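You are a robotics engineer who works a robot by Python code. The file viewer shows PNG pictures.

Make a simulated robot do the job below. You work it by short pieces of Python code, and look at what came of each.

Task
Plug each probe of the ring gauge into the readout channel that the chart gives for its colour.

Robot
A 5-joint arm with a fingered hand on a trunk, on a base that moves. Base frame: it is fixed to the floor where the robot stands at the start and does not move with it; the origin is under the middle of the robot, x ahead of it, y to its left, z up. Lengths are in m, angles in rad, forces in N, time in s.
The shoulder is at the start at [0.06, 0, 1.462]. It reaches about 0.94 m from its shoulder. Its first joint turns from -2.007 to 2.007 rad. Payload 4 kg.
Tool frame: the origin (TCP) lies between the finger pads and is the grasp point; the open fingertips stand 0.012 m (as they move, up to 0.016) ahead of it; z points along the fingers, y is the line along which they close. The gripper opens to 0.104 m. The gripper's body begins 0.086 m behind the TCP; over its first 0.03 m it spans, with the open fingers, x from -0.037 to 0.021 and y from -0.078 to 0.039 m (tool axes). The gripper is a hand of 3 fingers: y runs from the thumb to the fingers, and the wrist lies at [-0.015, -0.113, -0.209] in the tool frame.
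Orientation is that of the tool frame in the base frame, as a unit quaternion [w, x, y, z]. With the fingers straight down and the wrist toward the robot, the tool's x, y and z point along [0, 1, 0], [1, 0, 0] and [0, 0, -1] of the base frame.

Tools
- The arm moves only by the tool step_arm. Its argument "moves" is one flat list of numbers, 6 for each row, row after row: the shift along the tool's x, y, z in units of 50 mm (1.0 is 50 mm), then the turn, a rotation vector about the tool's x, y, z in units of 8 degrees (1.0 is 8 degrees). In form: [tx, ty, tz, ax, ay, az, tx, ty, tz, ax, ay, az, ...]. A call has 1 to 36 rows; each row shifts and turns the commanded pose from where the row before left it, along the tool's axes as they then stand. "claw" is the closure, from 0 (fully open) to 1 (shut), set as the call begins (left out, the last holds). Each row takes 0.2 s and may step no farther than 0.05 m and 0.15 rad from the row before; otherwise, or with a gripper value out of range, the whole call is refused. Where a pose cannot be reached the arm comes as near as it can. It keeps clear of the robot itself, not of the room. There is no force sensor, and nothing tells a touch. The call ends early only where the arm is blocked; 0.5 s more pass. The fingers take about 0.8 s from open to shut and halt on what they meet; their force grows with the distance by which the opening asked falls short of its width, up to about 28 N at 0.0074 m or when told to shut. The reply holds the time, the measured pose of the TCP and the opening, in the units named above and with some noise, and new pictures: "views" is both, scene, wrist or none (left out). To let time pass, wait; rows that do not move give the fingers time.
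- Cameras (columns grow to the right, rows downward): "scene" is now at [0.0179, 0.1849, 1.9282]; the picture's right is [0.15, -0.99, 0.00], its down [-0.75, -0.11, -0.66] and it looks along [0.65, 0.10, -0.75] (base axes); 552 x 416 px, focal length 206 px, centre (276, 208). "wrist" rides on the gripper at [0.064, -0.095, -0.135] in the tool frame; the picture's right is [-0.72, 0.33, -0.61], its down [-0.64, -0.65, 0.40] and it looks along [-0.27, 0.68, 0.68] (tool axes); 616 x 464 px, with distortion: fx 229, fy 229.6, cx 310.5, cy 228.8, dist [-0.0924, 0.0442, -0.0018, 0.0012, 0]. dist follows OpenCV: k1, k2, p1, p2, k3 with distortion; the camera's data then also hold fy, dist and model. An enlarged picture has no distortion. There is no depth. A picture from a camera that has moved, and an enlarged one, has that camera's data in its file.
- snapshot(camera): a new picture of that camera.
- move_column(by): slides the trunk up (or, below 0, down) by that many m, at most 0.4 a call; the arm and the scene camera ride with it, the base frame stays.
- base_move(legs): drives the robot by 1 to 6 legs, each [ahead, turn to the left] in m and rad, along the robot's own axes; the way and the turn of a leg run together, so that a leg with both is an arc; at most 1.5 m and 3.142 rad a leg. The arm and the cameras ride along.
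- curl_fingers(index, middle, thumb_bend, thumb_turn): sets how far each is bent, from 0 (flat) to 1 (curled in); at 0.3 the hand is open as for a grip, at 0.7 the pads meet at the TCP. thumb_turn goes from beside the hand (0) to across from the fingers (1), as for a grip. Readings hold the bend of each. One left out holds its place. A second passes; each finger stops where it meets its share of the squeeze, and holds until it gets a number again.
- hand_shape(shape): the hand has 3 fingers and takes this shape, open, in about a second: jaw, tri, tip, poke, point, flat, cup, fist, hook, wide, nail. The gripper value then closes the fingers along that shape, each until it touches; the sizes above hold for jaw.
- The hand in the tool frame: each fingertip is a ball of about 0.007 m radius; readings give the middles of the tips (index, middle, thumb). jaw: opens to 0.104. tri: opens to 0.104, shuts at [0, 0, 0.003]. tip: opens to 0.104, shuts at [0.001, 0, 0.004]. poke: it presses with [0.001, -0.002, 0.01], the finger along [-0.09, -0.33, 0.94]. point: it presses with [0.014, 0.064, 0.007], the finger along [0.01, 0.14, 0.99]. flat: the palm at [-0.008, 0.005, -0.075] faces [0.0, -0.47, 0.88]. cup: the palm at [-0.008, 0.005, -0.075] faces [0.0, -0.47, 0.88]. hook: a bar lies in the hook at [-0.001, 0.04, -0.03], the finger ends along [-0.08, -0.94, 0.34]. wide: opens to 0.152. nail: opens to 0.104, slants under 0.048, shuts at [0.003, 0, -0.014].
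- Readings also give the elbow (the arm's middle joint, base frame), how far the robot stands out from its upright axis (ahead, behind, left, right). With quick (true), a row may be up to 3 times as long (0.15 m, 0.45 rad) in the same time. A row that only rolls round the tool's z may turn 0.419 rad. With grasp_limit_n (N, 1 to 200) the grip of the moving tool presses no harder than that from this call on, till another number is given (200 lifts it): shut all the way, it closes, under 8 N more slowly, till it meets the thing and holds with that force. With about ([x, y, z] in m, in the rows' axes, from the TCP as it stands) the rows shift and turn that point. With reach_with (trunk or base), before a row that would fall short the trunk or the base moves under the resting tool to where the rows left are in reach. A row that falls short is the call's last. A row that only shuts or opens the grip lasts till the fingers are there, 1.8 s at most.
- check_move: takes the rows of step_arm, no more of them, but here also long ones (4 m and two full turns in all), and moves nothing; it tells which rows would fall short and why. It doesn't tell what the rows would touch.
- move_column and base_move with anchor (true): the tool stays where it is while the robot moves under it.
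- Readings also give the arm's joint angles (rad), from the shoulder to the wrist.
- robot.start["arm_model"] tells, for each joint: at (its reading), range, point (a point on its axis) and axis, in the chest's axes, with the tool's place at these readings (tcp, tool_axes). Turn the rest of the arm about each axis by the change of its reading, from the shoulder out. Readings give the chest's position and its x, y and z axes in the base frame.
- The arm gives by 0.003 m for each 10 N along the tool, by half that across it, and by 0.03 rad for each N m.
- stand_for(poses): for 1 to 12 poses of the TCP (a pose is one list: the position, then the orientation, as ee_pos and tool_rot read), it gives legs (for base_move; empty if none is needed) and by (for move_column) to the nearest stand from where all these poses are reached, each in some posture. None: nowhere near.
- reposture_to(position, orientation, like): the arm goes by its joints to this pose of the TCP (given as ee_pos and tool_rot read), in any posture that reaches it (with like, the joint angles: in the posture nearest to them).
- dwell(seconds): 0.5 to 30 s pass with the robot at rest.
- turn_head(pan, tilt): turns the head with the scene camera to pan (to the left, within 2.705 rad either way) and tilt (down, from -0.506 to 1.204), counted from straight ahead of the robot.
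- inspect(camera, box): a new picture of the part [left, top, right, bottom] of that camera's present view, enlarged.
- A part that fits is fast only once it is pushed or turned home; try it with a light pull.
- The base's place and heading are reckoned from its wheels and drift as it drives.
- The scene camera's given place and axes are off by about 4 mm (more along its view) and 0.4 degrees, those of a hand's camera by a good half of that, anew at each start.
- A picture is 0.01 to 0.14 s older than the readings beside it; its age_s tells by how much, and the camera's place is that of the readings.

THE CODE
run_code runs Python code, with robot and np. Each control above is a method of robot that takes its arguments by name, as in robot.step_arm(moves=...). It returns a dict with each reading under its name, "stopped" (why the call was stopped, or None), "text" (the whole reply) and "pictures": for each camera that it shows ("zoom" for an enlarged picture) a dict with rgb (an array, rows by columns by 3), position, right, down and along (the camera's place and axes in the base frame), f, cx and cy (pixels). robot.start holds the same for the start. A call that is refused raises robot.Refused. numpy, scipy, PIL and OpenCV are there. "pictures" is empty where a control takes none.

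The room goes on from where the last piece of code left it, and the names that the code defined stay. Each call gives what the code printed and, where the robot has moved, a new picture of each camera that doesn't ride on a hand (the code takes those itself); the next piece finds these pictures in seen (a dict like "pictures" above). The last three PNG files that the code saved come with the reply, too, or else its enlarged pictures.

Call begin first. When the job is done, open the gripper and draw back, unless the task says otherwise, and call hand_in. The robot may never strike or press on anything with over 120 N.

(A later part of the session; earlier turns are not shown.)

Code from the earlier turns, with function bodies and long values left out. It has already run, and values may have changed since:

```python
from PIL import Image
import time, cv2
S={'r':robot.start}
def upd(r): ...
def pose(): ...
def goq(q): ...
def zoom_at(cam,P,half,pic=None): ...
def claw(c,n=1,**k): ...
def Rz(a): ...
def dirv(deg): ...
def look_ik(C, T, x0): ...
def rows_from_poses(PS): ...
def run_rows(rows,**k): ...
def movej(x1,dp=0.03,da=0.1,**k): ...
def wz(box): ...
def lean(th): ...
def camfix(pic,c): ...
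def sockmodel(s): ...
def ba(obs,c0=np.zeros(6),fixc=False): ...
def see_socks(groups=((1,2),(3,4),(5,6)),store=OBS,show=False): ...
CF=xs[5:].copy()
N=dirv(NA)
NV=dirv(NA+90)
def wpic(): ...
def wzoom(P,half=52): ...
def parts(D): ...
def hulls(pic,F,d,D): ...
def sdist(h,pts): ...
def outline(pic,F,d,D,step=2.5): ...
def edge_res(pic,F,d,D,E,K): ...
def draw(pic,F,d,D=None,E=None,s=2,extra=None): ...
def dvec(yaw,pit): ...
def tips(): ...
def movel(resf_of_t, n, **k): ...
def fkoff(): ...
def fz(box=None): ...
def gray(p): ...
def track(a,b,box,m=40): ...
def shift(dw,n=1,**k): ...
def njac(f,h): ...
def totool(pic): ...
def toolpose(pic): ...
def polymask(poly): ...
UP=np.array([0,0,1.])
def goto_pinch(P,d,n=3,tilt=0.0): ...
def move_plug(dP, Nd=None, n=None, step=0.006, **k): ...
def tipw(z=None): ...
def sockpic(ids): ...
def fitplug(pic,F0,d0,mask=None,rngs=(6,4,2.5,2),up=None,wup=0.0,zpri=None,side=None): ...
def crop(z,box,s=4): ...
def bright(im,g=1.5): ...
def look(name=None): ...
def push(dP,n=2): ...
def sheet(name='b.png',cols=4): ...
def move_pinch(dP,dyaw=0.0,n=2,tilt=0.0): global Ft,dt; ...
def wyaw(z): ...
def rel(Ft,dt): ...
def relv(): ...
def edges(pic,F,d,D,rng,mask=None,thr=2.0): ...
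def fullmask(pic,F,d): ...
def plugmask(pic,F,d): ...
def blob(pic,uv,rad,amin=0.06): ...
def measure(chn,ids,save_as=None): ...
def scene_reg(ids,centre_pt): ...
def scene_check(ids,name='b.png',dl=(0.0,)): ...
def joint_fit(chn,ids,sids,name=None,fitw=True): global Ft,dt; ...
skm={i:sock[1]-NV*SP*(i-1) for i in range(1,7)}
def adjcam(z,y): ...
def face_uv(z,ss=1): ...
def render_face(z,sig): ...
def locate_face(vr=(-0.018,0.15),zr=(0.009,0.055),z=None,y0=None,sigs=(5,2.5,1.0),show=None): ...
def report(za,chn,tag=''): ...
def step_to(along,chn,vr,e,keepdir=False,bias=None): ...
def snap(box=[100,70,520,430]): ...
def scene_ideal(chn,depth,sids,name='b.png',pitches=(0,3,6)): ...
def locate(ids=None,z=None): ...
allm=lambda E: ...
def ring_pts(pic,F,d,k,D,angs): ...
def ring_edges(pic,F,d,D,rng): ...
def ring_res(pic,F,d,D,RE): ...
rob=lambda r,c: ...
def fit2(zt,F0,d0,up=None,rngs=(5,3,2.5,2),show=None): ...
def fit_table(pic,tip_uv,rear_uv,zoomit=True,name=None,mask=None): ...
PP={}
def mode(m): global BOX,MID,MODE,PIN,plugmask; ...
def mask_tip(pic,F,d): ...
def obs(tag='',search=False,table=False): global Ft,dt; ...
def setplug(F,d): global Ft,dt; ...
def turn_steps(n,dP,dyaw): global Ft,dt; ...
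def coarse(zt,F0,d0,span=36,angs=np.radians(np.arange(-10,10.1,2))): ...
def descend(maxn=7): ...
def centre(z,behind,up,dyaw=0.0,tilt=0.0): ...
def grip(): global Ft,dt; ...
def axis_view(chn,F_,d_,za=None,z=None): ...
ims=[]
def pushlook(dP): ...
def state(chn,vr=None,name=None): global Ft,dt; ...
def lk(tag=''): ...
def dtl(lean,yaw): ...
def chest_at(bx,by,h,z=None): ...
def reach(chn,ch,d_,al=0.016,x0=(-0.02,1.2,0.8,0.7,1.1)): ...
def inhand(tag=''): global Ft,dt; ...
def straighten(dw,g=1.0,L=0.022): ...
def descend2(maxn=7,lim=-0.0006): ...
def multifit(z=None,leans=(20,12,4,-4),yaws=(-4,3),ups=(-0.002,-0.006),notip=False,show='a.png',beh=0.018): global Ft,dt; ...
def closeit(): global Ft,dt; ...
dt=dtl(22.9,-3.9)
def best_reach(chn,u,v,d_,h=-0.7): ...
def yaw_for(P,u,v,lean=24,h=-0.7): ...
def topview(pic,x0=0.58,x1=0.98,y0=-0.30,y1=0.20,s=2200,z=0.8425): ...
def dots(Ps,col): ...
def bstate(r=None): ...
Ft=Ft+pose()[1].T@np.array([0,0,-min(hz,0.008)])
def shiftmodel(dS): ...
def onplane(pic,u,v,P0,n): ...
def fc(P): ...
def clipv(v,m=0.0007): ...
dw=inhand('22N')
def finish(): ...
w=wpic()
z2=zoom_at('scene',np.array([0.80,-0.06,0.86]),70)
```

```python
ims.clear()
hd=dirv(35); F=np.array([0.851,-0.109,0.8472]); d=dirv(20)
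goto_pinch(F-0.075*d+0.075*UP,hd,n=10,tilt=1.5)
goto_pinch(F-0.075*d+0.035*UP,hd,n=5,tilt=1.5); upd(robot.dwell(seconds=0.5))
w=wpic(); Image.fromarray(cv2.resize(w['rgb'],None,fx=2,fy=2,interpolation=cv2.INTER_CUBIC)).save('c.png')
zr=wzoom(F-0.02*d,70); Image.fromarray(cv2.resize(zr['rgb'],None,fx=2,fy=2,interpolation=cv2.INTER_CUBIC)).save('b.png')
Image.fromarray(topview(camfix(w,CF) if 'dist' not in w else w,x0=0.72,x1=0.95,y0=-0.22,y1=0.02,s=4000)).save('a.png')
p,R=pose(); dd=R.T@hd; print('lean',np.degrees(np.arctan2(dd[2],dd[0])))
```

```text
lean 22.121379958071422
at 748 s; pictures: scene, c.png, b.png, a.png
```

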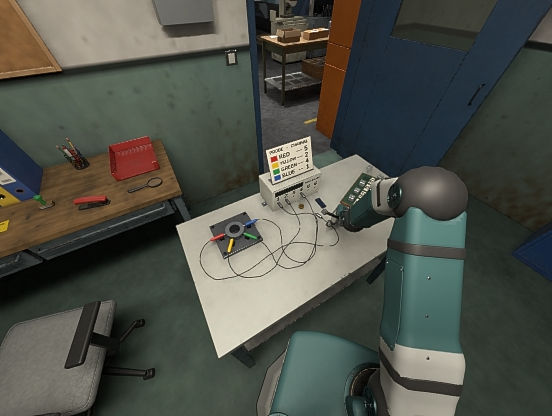

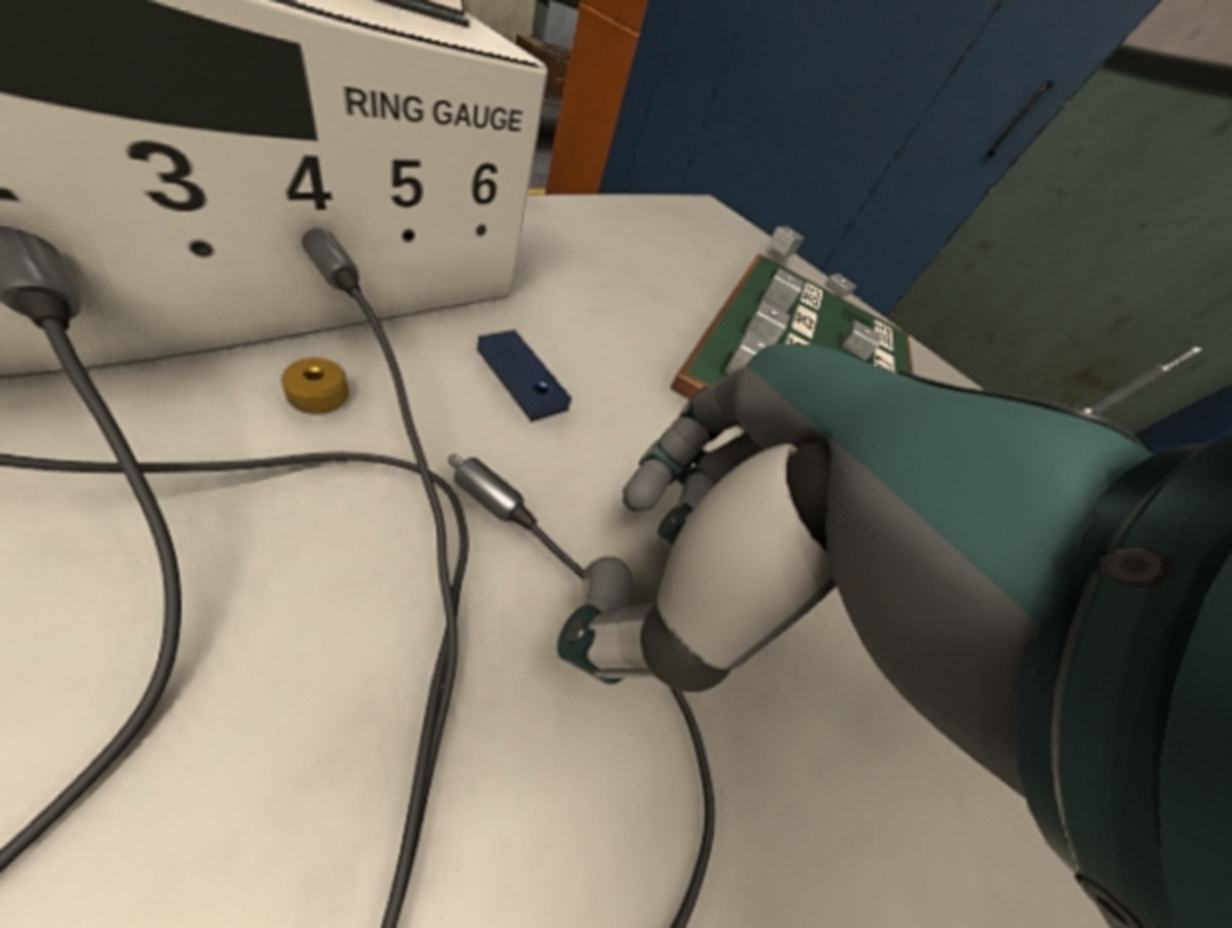

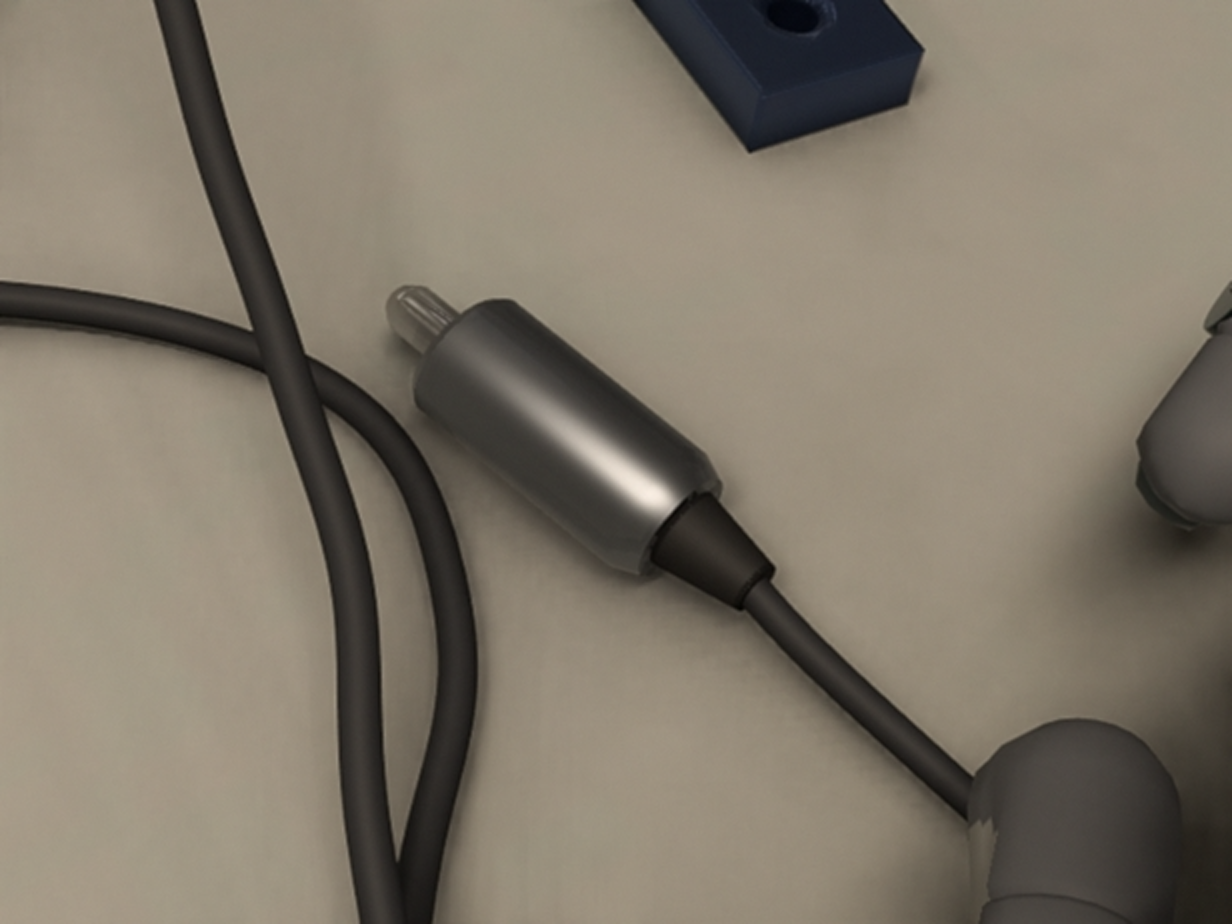

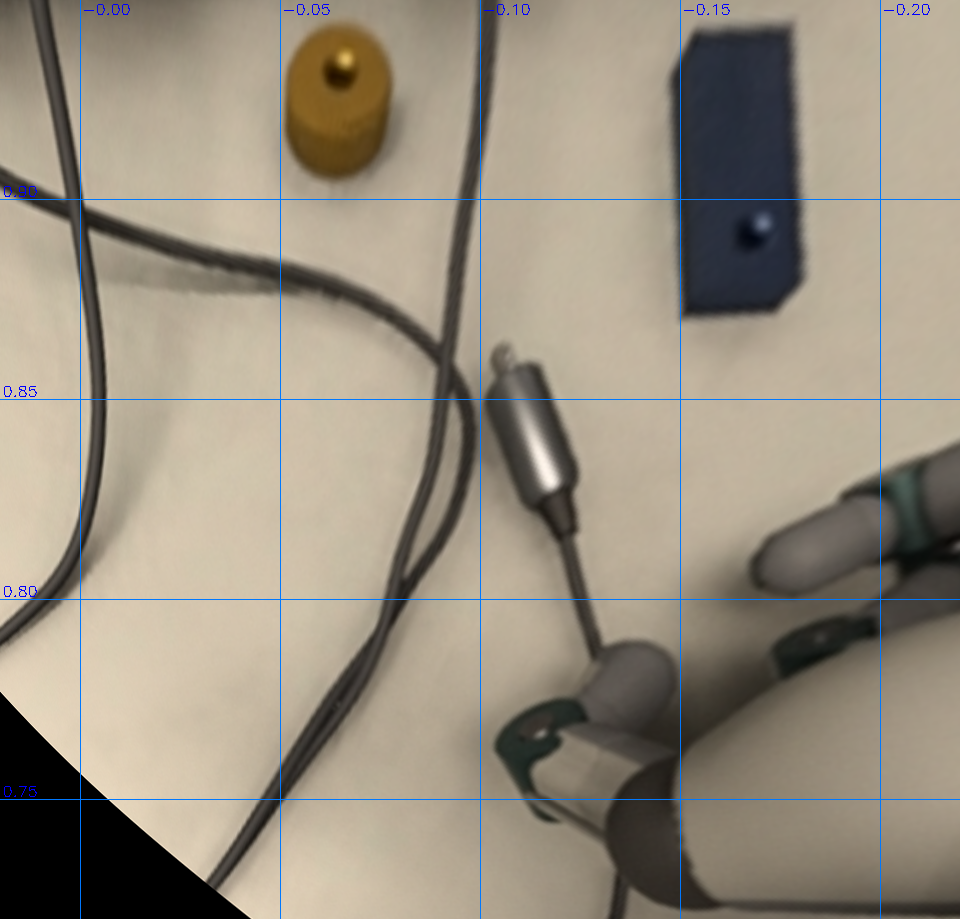

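```python
ims.clear()
F,d=fit_table(zr,(400/2,297/2),(685/2,535/2),name='R'); PP['R']=(F,d); ims.clear()
hd=dirv(34.5)
goto_pinch(F-0.036*d+0.014*UP,hd,n=6,tilt=1.5); upd(robot.dwell(seconds=0.5))
goto_pinch(F-0.036*d+0.0045*UP,hd,n=3,tilt=1.5); upd(robot.dwell(seconds=0.5)); print(S['r']['ee_pos'])
setplug(F,d); print(rel(Ft,dt))
z=fz(); ims.append(bright(draw(totool(z),Ft,dt,s=1)[70:430,100:520],1.3))
sheet('b.png',1)
z2=zoom_at('scene',F,46); Image.fromarray(cv2.resize(bright(z2['rgb'],1.2),None,fx=2,fy=2,interpolation=cv2.INTER_CUBIC)).save('a.png')
w=wpic(); Image.fromarray(cv2.resize(w['rgb'],None,fx=2,fy=2,interpolation=cv2.INTER_CUBIC)).save('c.png')
```

```text
R [ 0.8506 -0.1061  0.847 ] yaw 20.3 0.1 269
[0.8212, -0.1164, 0.8401]
behind 35.3 side 0.2 up -6.6 lean 26.1 yaw 14.0
at 752 s; pictures: scene, b.png, a.png, c.png
```

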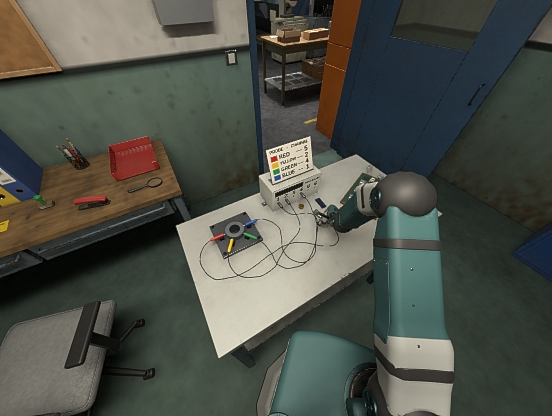

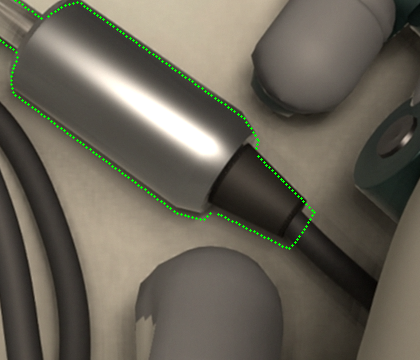

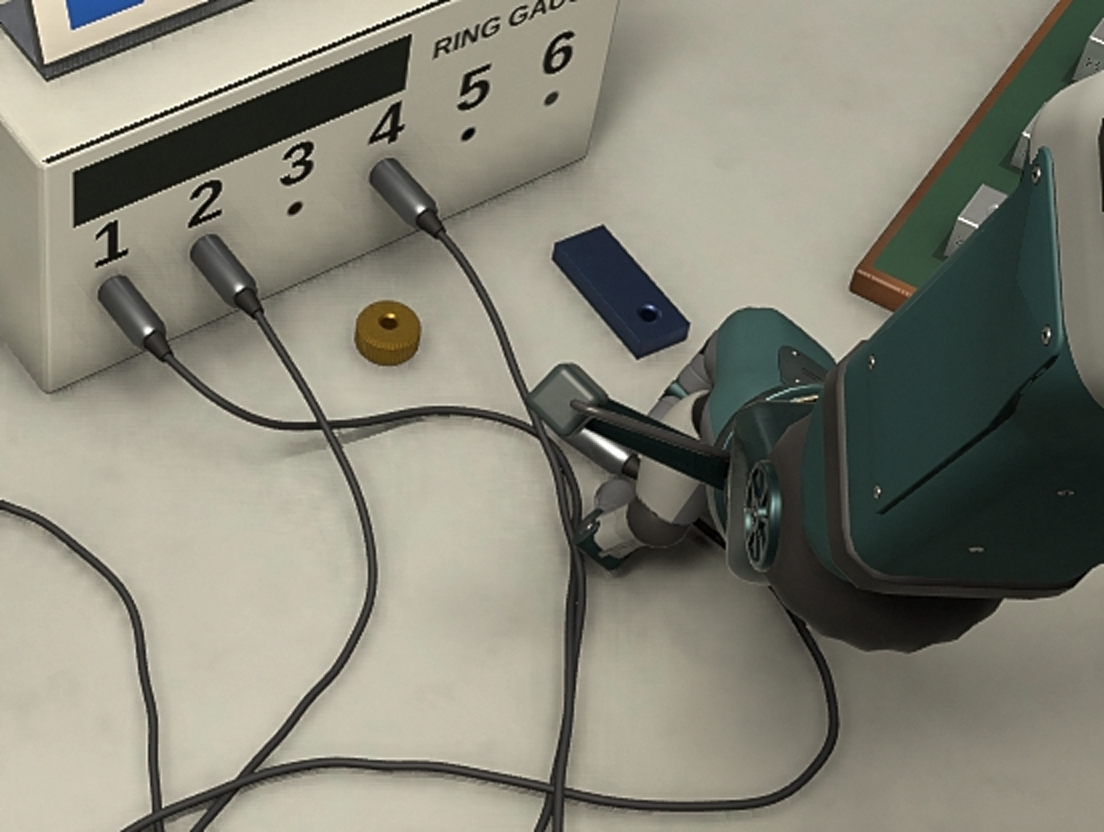

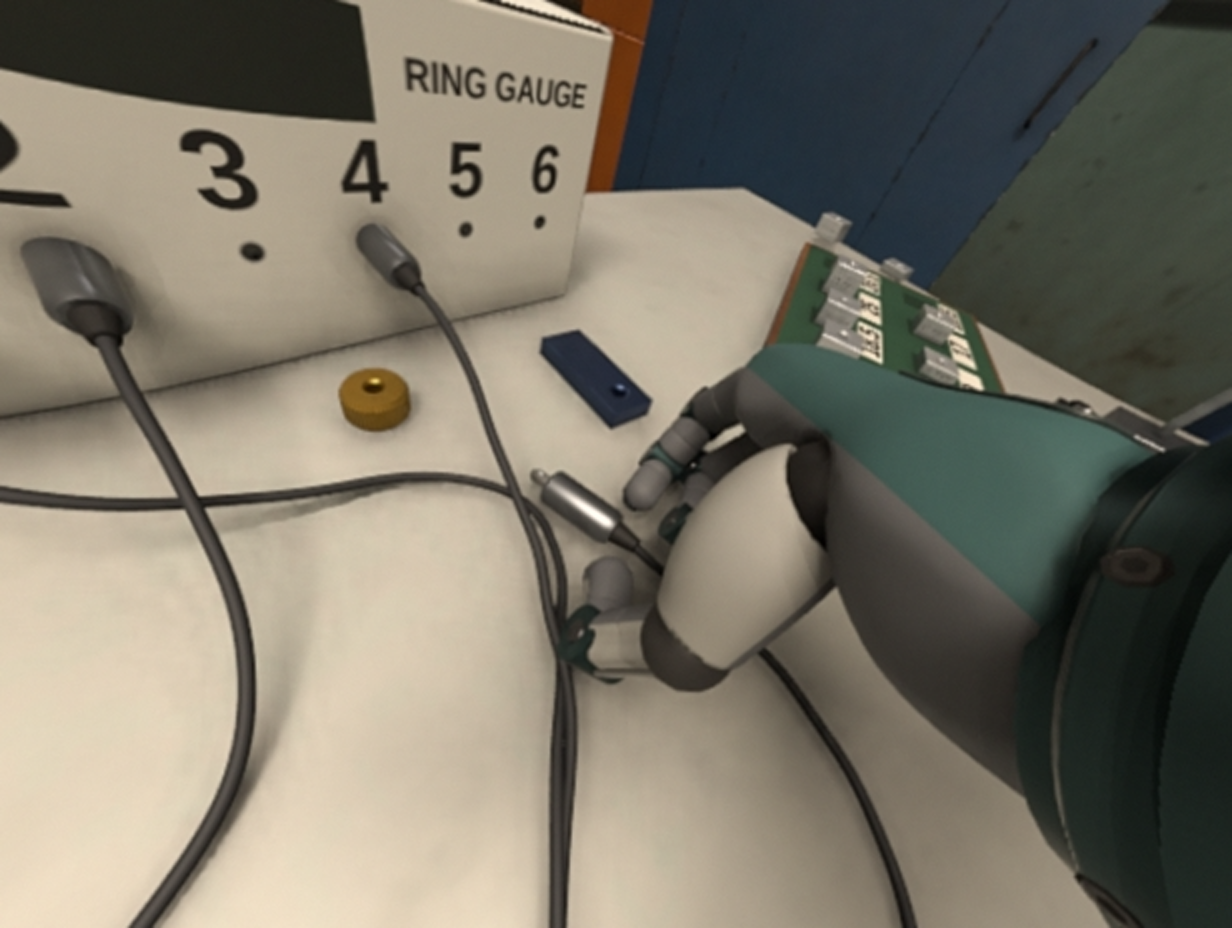

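```python
ims.clear()
centre(z,0.034,-0.0038,1.0,tilt=1.5); z=obs('low',table=True); wyaw(z)
centre(z,0.026,-0.003,0,tilt=1.5); z=obs('slide',table=True); wyaw(z)
centre(z,0.0185,-0.003,0,tilt=1.5); z=obs('slide',table=True); wyaw(z)
sheet('b.png',3)
z2=zoom_at('scene',F,46); Image.fromarray(cv2.resize(bright(z2['rgb'],1.2),None,fx=2,fy=2,interpolation=cv2.INTER_CUBIC)).save('a.png')
Image.fromarray(cv2.resize(bright(z['rgb'],1.4),None,fx=2,fy=2,interpolation=cv2.INTER_CUBIC)).save('c.png')
```

```text
low 752.9 0.0262 [0.8218, -0.1151, 0.8359] behind 34.8 side 0.1 up -3.0 lean 25.1 yaw 15.0 | ring n 13 27 med 0.00 0.13, edge 0.24
   plug front [ 0.8497 -0.1058  0.847 ] yaw 20.4 hand yaw 35.5
slide 754.3 0.0262 [0.8291, -0.1137, 0.8367] behind 26.6 side 0.5 up -3.4 lean 26.0 yaw 14.9 | ring n 13 34 med 0.01 0.11, edge 0.26
   plug front [ 0.8514 -0.1058  0.8469] yaw 20.5 hand yaw 35.4
slide 755.4 0.0252 [0.8362, -0.1111, 0.8364] behind 18.6 side -0.4 up -2.3 lean 26.2 yaw 15.1 | ring n 12 40 med -0.06 0.11, edge 0.33
   plug front [ 0.8507 -0.1054  0.8472] yaw 20.4 hand yaw 35.5
at 755 s; pictures: scene, b.png, a.png, c.png
```

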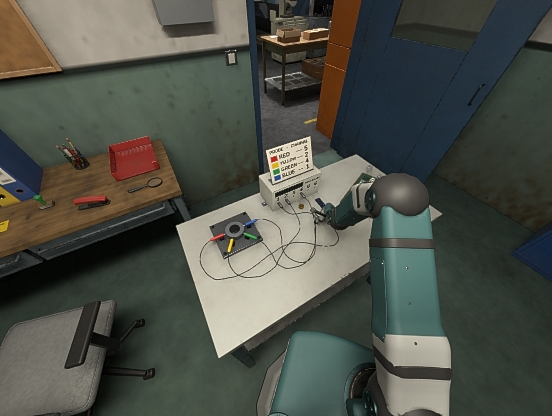

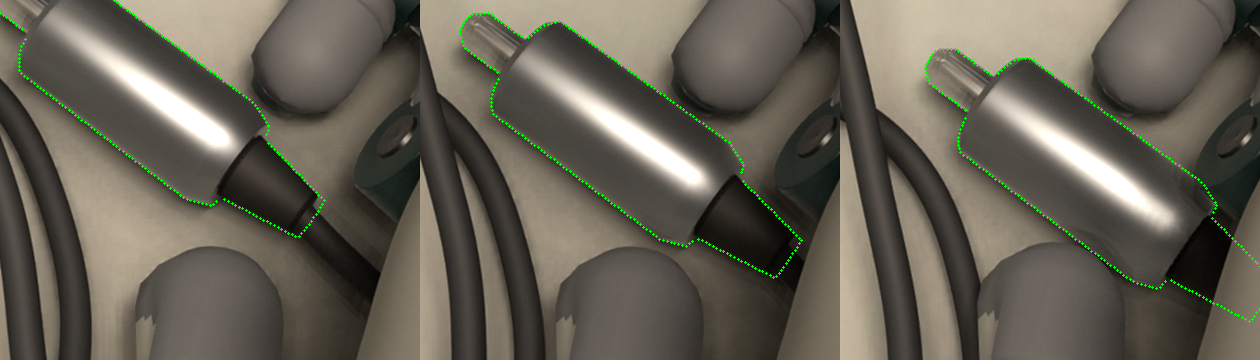

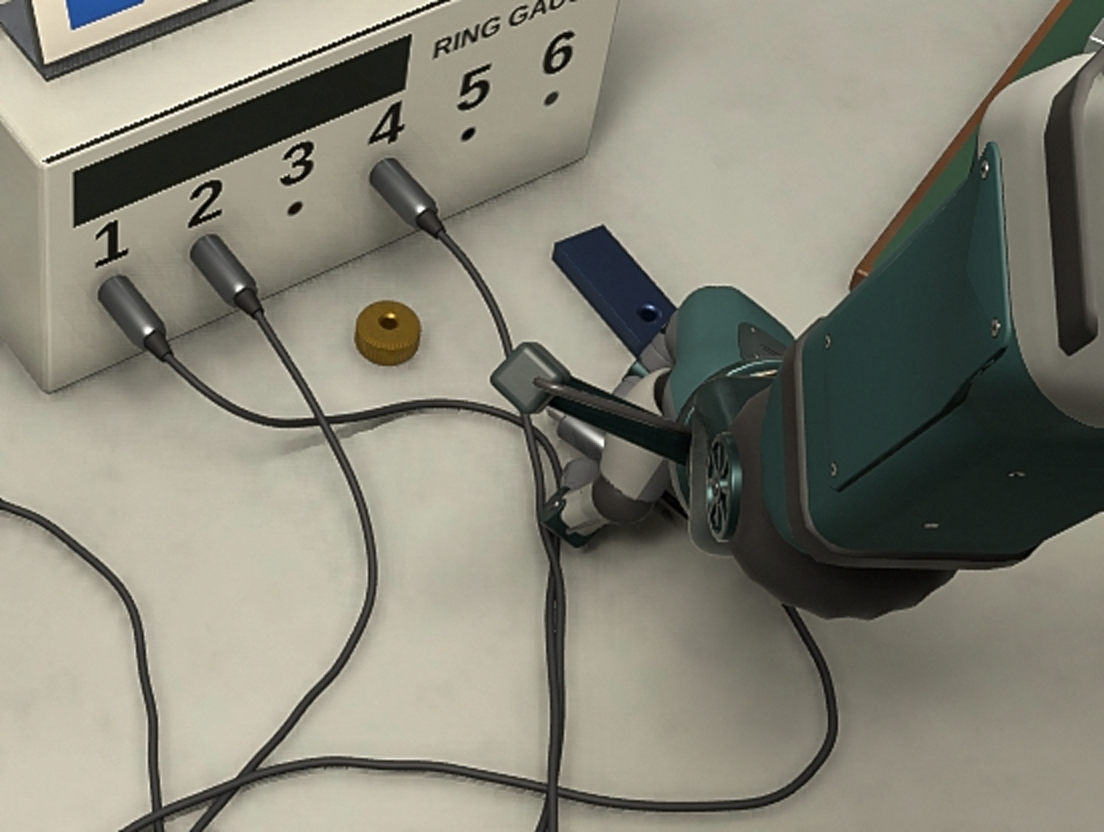

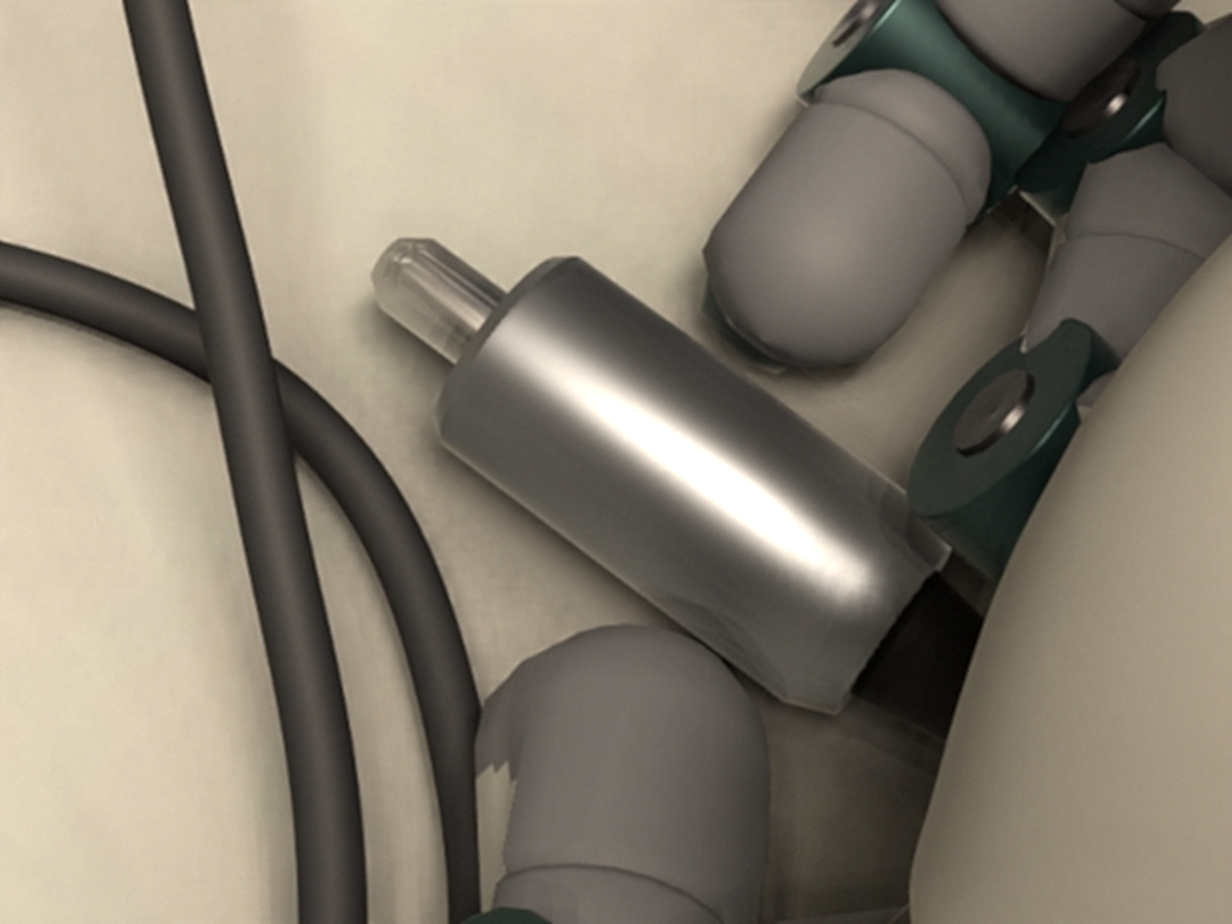

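```python
ims.clear()
z=descend2(maxn=3)
claw(1.0,5,grasp_limit_n=5); upd(robot.dwell(seconds=0.8))
z=multifit(leans=(25,),yaws=(0,6,12),ups=(-0.001,),show=None,beh=0.0185); obs('closed'); print(S['r']['fingertips'])
shift([0,0,-0.001]); upd(robot.dwell(seconds=0.5))
claw(1.0,2,grasp_limit_n=14); upd(robot.dwell(seconds=0.6)); obs('14N',search=True)
shift([0,0,-0.001]); upd(robot.dwell(seconds=0.5)); obs('press',search=True); print(S['r']['fingertips'])
shift([0.002,-0.003,0.009],2); upd(robot.dwell(seconds=0.5)); obs('up',search=True); print(S['r']['fingertips'])
sheet('b.png',4)
```

```text
start 755.4 0.0252 [0.8362, -0.1111, 0.8364] behind 18.6 side -0.4 up -2.3 lean 26.2 yaw 15.0 | ring n 13 39 med -0.03 0.10, edge 0.33
down 756.5 0.025 [0.838, -0.1108, 0.8352] behind 18.4 side -0.4 up -1.5 lean 26.2 yaw 15.0 | ring n 13 40 med -0.10 0.14, edge 0.29
    [-0.  -0.1] [-0.3  0.8]
down 757.3 0.0249 [0.8379, -0.1107, 0.8353] behind 18.5 side -0.3 up -1.5 lean 26.2 yaw 15.0 | ring n 13 38 med -0.09 0.09, edge 0.29
    [-0.  -0.1] [-0.3  0.7]
down 758.5 0.0252 [0.8375, -0.1098, 0.8351] behind 17.8 side 0.3 up -1.3 lean 26.2 yaw 14.8 | ring n 13 36 med -0.09 0.14, edge 0.30
    [ 0.  -0.3] [-1.  -2.8]
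0.0673 behind 18.8 side -1.9 up -1.6 lean 25.4 yaw 4.8 ring n 19 40 med -0.18 0.10, edge 0.42
0.0673 behind 18.8 side -1.9 up -1.6 lean 25.4 yaw 4.8 ring n 19 40 med -0.18 0.10, edge 0.43
0.0673 behind 18.8 side -1.9 up -1.6 lean 25.4 yaw 4.8 ring n 19 40 med -0.16 0.10, edge 0.43
closed 761.2 0.008 [0.8366, -0.1109, 0.8333] behind 18.8 side -1.9 up -1.5 lean 25.4 yaw 4.8 | ring n 18 40 med -0.10 0.10, edge 0.44
[[0.0025, 0.0095, -0.0129], [-0.0096, -0.0031, -0.0538], [0.0034, -0.0145, -0.0162]]
14N 763.5 0.0061 [0.837, -0.1114, 0.8328] behind 19.6 side -1.2 up -1.0 lean 24.2 yaw -4.6 | ring n 16 35 med -0.05 0.10, edge 0.25
press 764.3 0.0061 [0.8377, -0.1103, 0.8336] behind 19.7 side -1.2 up -0.9 lean 24.4 yaw -4.4 | ring n 18 35 med -0.13 0.10, edge 0.23
[[0.0061, 0.0099, -0.013], [-0.0091, -0.0022, -0.0585], [0.0033, -0.0133, -0.0156]]
up 765.5 0.0063 [0.8394, -0.1142, 0.8401] behind 19.1 side -1.7 up -1.9 lean 25.3 yaw -0.9 | ring n 15 40 med 0.02 -0.00, edge 0.27
[[0.0036, 0.0098, -0.0134], [-0.0087, -0.0017, -0.0588], [0.0017, -0.0133, -0.0148]]
at 766 s; pictures: scene, b.png
```

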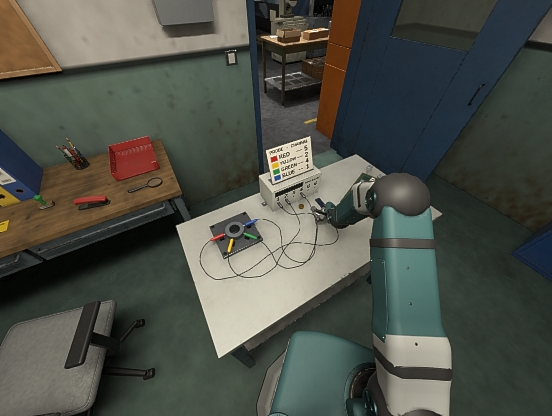

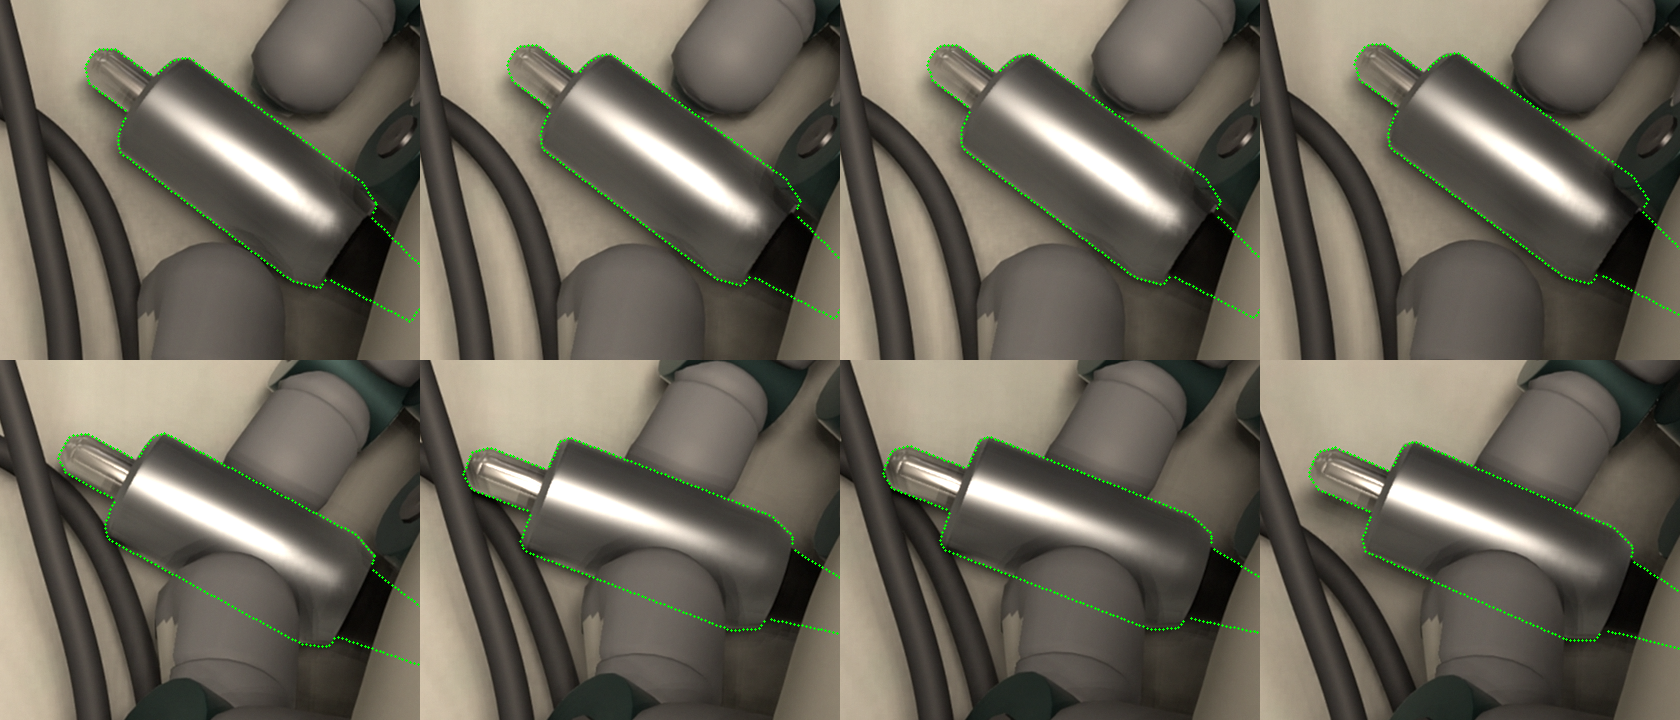

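```python
ims.clear()
shift([0,-0.008,0.038],5); upd(robot.dwell(seconds=0.5)); obs('up2',search=True)
for fr in (1/2,1.0):
    if relv()[2]<-0.003: print('seat lost'); break
    T,dw=tipw(fz()); dP=skm[5]-0.036*N+0.004*UP-T; Nd=dw+(N-dw)*fr
    move_plug(dP*fr,Nd/np.linalg.norm(Nd),n=6); upd(robot.dwell(seconds=0.5)); obs('carry',search=True)
else:
    VR5=(0.075,0.235)
    za,y,er=locate_face(VR5,sigs=(9,5,2.5,1.0),show='c.png'); print((y*1e3).round(1),er); e,dw=report(za,5)
sheet('b.png',3)
z2=zoom_at('scene',skm[5]-0.05*N,46); Image.fromarray(cv2.resize(bright(z2['rgb'],1.2),None,fx=2,fy=2,interpolation=cv2.INTER_CUBIC)).save('a.png')
```

```text
up2 768.0 0.0063 [0.8383, -0.1218, 0.8783] behind 19.1 side -1.6 up -1.9 lean 24.8 yaw -1.0 | ring n 15 34 med -0.01 0.10, edge 0.56
carry 770.1 0.0063 [0.8734, -0.1248, 0.8793] behind 19.2 side -1.4 up -1.9 lean 24.8 yaw -1.5 | ring n 17 25 med 0.09 0.11, edge 0.49
carry 772.3 0.0063 [0.9114, -0.1268, 0.8802] behind 19.2 side -1.4 up -2.1 lean 24.3 yaw -1.6 | ring n 18 26 med -0.06 0.17, edge 0.36
[ 1.  -1.  -1.2  1.7 -1.5 -2.3] 0.8840124865845069
 tip-socket mm: along -34.65 left -0.72 up 2.87 | yaw -0.5 pitch 0.6
at 772 s; pictures: scene, c.png, b.png, a.png
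```

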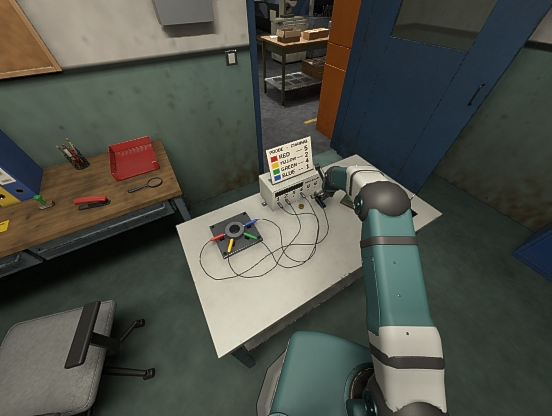

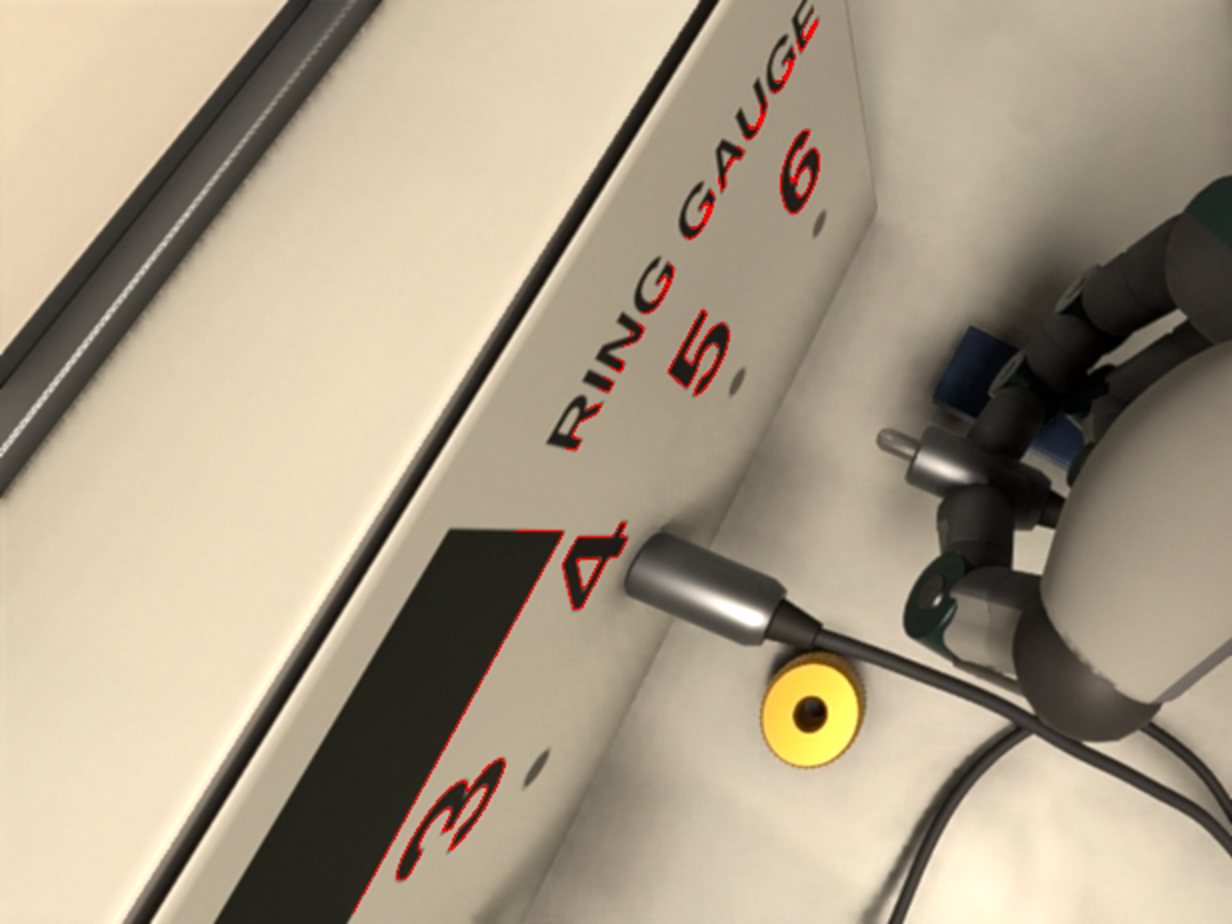

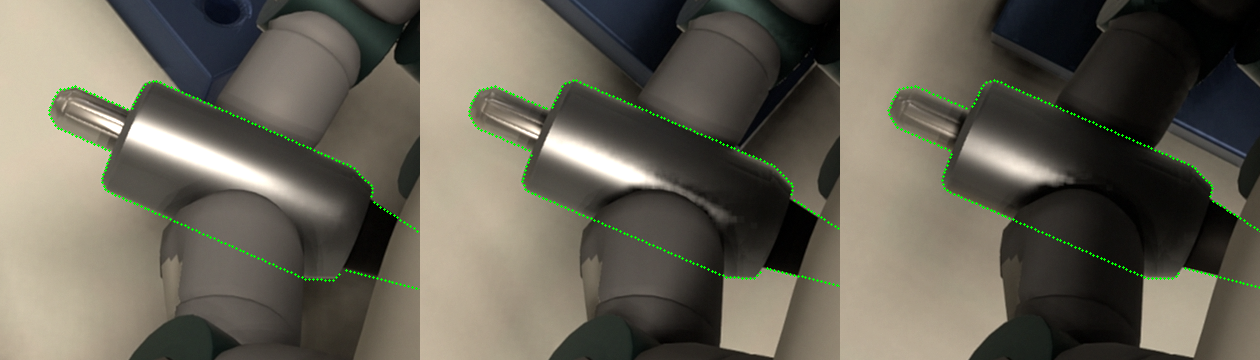

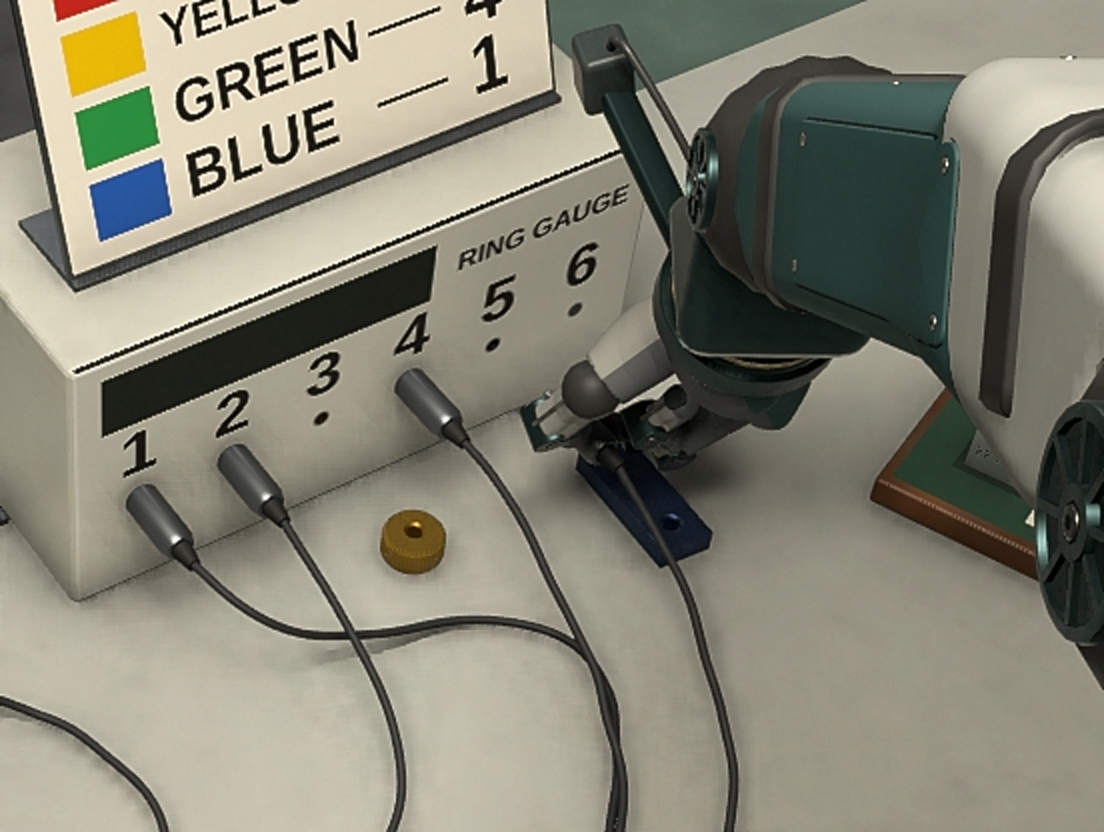

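```python
ims.clear()
zref=fz()
e,dw=step_to(-0.012,5,VR5,e); obs('12',search=True); e,dw=report(S['za'],5)
zref=fz()
e,dw=step_to(-0.003,5,VR5,e); obs('3',search=True); e,dw=report(S['za'],5)
sheet('b.png',2)
Image.fromarray(axis_view(5,Ft,dt)).save('a.png')
```

```text
adj [-0.5 -1.4  0.5 -0.8 -2.6 -2.1] res 0.95 plug in hand (array([-0.2, -0. ]), 0.94) [0.9323, -0.1225, 0.8788]
 tip-socket mm: along -12.20 left 1.18 up 1.34 | yaw 0.1 pitch 0.3
12 774.4 0.0063 [0.9323, -0.1225, 0.8788] behind 19.2 side -1.4 up -2.0 lean 24.2 yaw -1.8 | ring n 17 26 med -0.07 0.06, edge 0.33
 tip-socket mm: along -12.19 left 1.25 up 1.50 | yaw 0.2 pitch 0.4
   adj [-0.7  0.   0.8 -0.3 -2.  -1.2] res 1.09 plug in hand (array([-0.2,  0. ]), 0.98) [0.9438, -0.1223, 0.8786]
 tip-socket mm: along -2.87 left 0.00 up 0.89 | yaw -0.2 pitch 0.1
3 776.0 0.0063 [0.9438, -0.1223, 0.8786] behind 19.2 side -1.5 up -1.9 lean 23.9 yaw -2.0 | ring n 14 26 med 0.07 0.09, edge 0.23
 tip-socket mm: along -2.84 left 0.04 up 1.16 | yaw -0.1 pitch 0.5
at 776 s; pictures: scene, b.png, a.png
```

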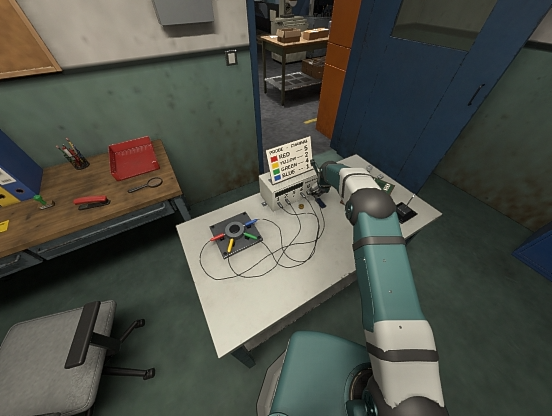

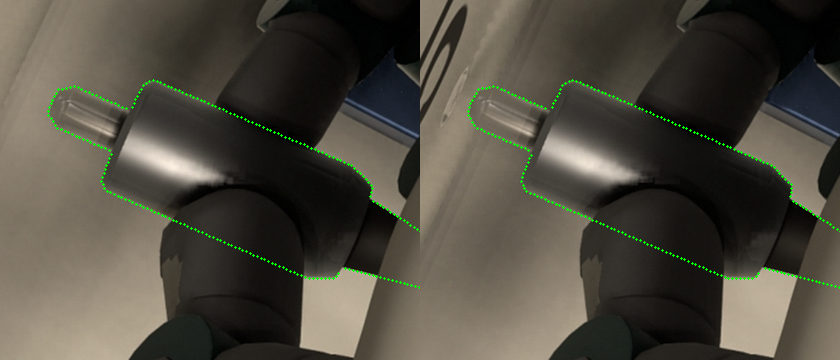

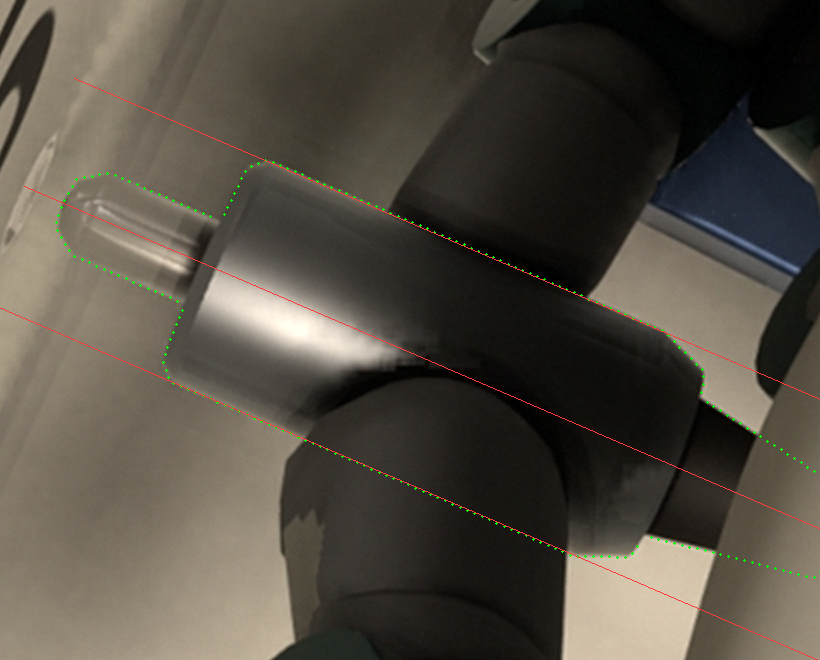

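```python
ims.clear(); zref=fz()
push(0.0034*N-0.0008*UP); dw=inhand('0.6')
push(0.002*N); dw=inhand('2.6')
if relv()[0]>0.018 and relv()[2]>-0.0028:
    push(0.0015*N); dw=inhand('4.1')
lk(); ims[-1]=cv2.resize(ims[-1],(420,360))
sheet('b.png',4); print(S['r']['fingertips'])
```

```text
[0.9456, -0.1221, 0.8774] 0.0063
0.6 behind 19.1 side -1.5 up -1.9 lean 22.0 yaw -3.7 ring n 17 26 med -0.10 0.05, edge 0.15 | yaw 0.6 pitch 2.9 front.N -8.2 0.0063
[0.9471, -0.1224, 0.8772] 0.0058
2.6 behind 19.3 side -0.3 up -2.0 lean 23.4 yaw -7.0 ring n 19 26 med 0.00 0.04, edge 0.32 | yaw 3.9 pitch 3.3 front.N -6.5 0.0058
[0.9489, -0.1223, 0.8768] 0.0062
4.1 behind 18.9 side -0.8 up -1.5 lean 23.5 yaw -6.2 ring n 20 26 med -0.09 -0.00, edge 0.28 | yaw 3.2 pitch 2.6 front.N -6.6 0.0062
 [0.9489, -0.1223, 0.8768] 0.0062 [0.0074, 0.0084, -0.0134] [0.0019, -0.0126, -0.0153]
[[0.0074, 0.0084, -0.0134], [-0.0087, -0.0017, -0.0588], [0.0019, -0.0126, -0.0153]]
at 780 s; pictures: scene, b.png
```

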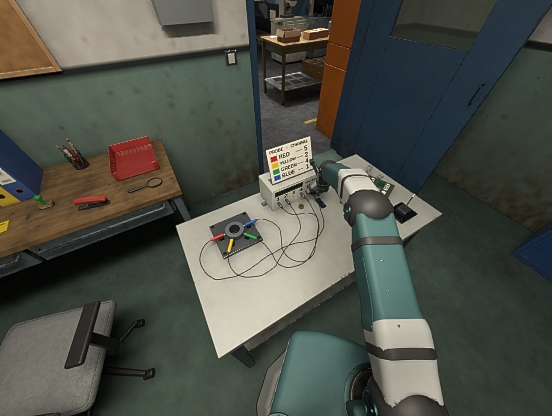

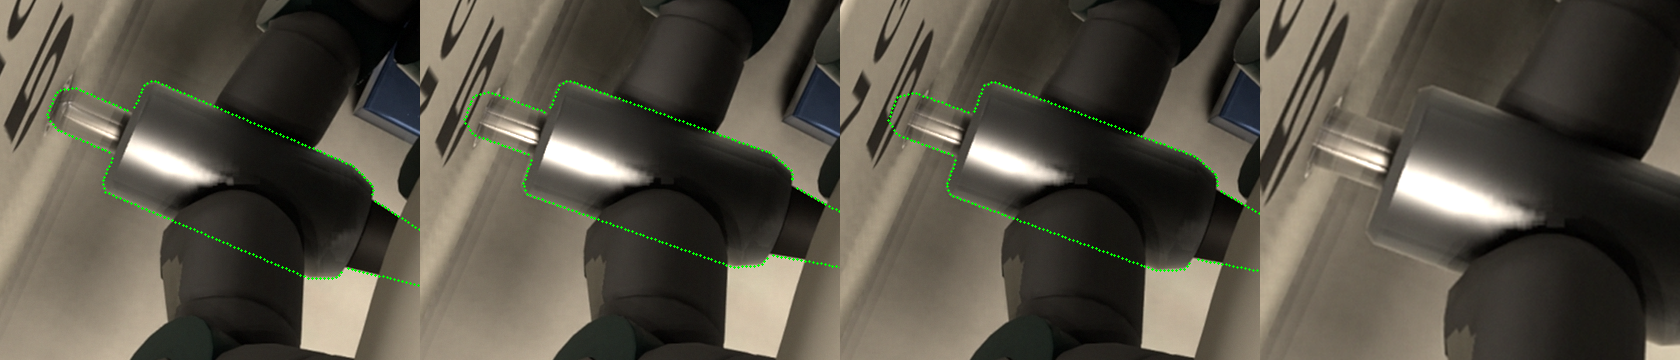

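```python
ims.clear()
push(clipv(straighten(dw,0.8),0.0013)+0.0005*N); dw=inhand('str')
for k in range(3):
    if relv()[0]<0.0162 or relv()[2]<-0.0028: break
    push(0.0017*N+clipv(straighten(dw,0.6))); dw=inhand(str(k))
sheet('b.png',4); print(S['r']['fingertips'])
ims.clear(); lk(); sheet('a.png',1)
```

```text
[0.9485, -0.1207, 0.8762] 0.0062
str behind 18.9 side -0.7 up -1.4 lean 22.7 yaw -5.1 ring n 22 26 med 0.04 0.00, edge 0.37 | yaw 1.8 pitch 2.6 front.N -6.4 0.0062
[0.9487, -0.1208, 0.8761] 0.0059
0 behind 19.2 side -0.7 up -1.3 lean 22.7 yaw -5.4 ring n 23 26 med 0.09 -0.01, edge 0.35 | yaw 2.1 pitch 2.8 front.N -5.6 0.0059
[0.951, -0.1199, 0.8778] 0.0059
1 behind 18.9 side -1.3 up -0.3 lean 22.6 yaw -3.3 ring n 17 26 med -0.09 0.01, edge 0.17 | yaw 0.2 pitch 1.9 front.N -5.5 0.0059
[0.9518, -0.1203, 0.8796] 0.006
2 behind 17.3 side -1.1 up 0.6 lean 25.8 yaw -3.1 ring n 14 26 med -0.06 0.05, edge 0.24 | yaw 1.5 pitch -0.9 front.N -4.3 0.006
[[0.0074, 0.0099, -0.0117], [-0.0087, -0.0017, -0.0588], [0.0054, -0.0133, -0.0162]]
 [0.9518, -0.1203, 0.8796] 0.006 [0.0074, 0.0099, -0.0117] [0.0054, -0.0133, -0.0162]
at 785 s; pictures: scene, b.png, a.png
```

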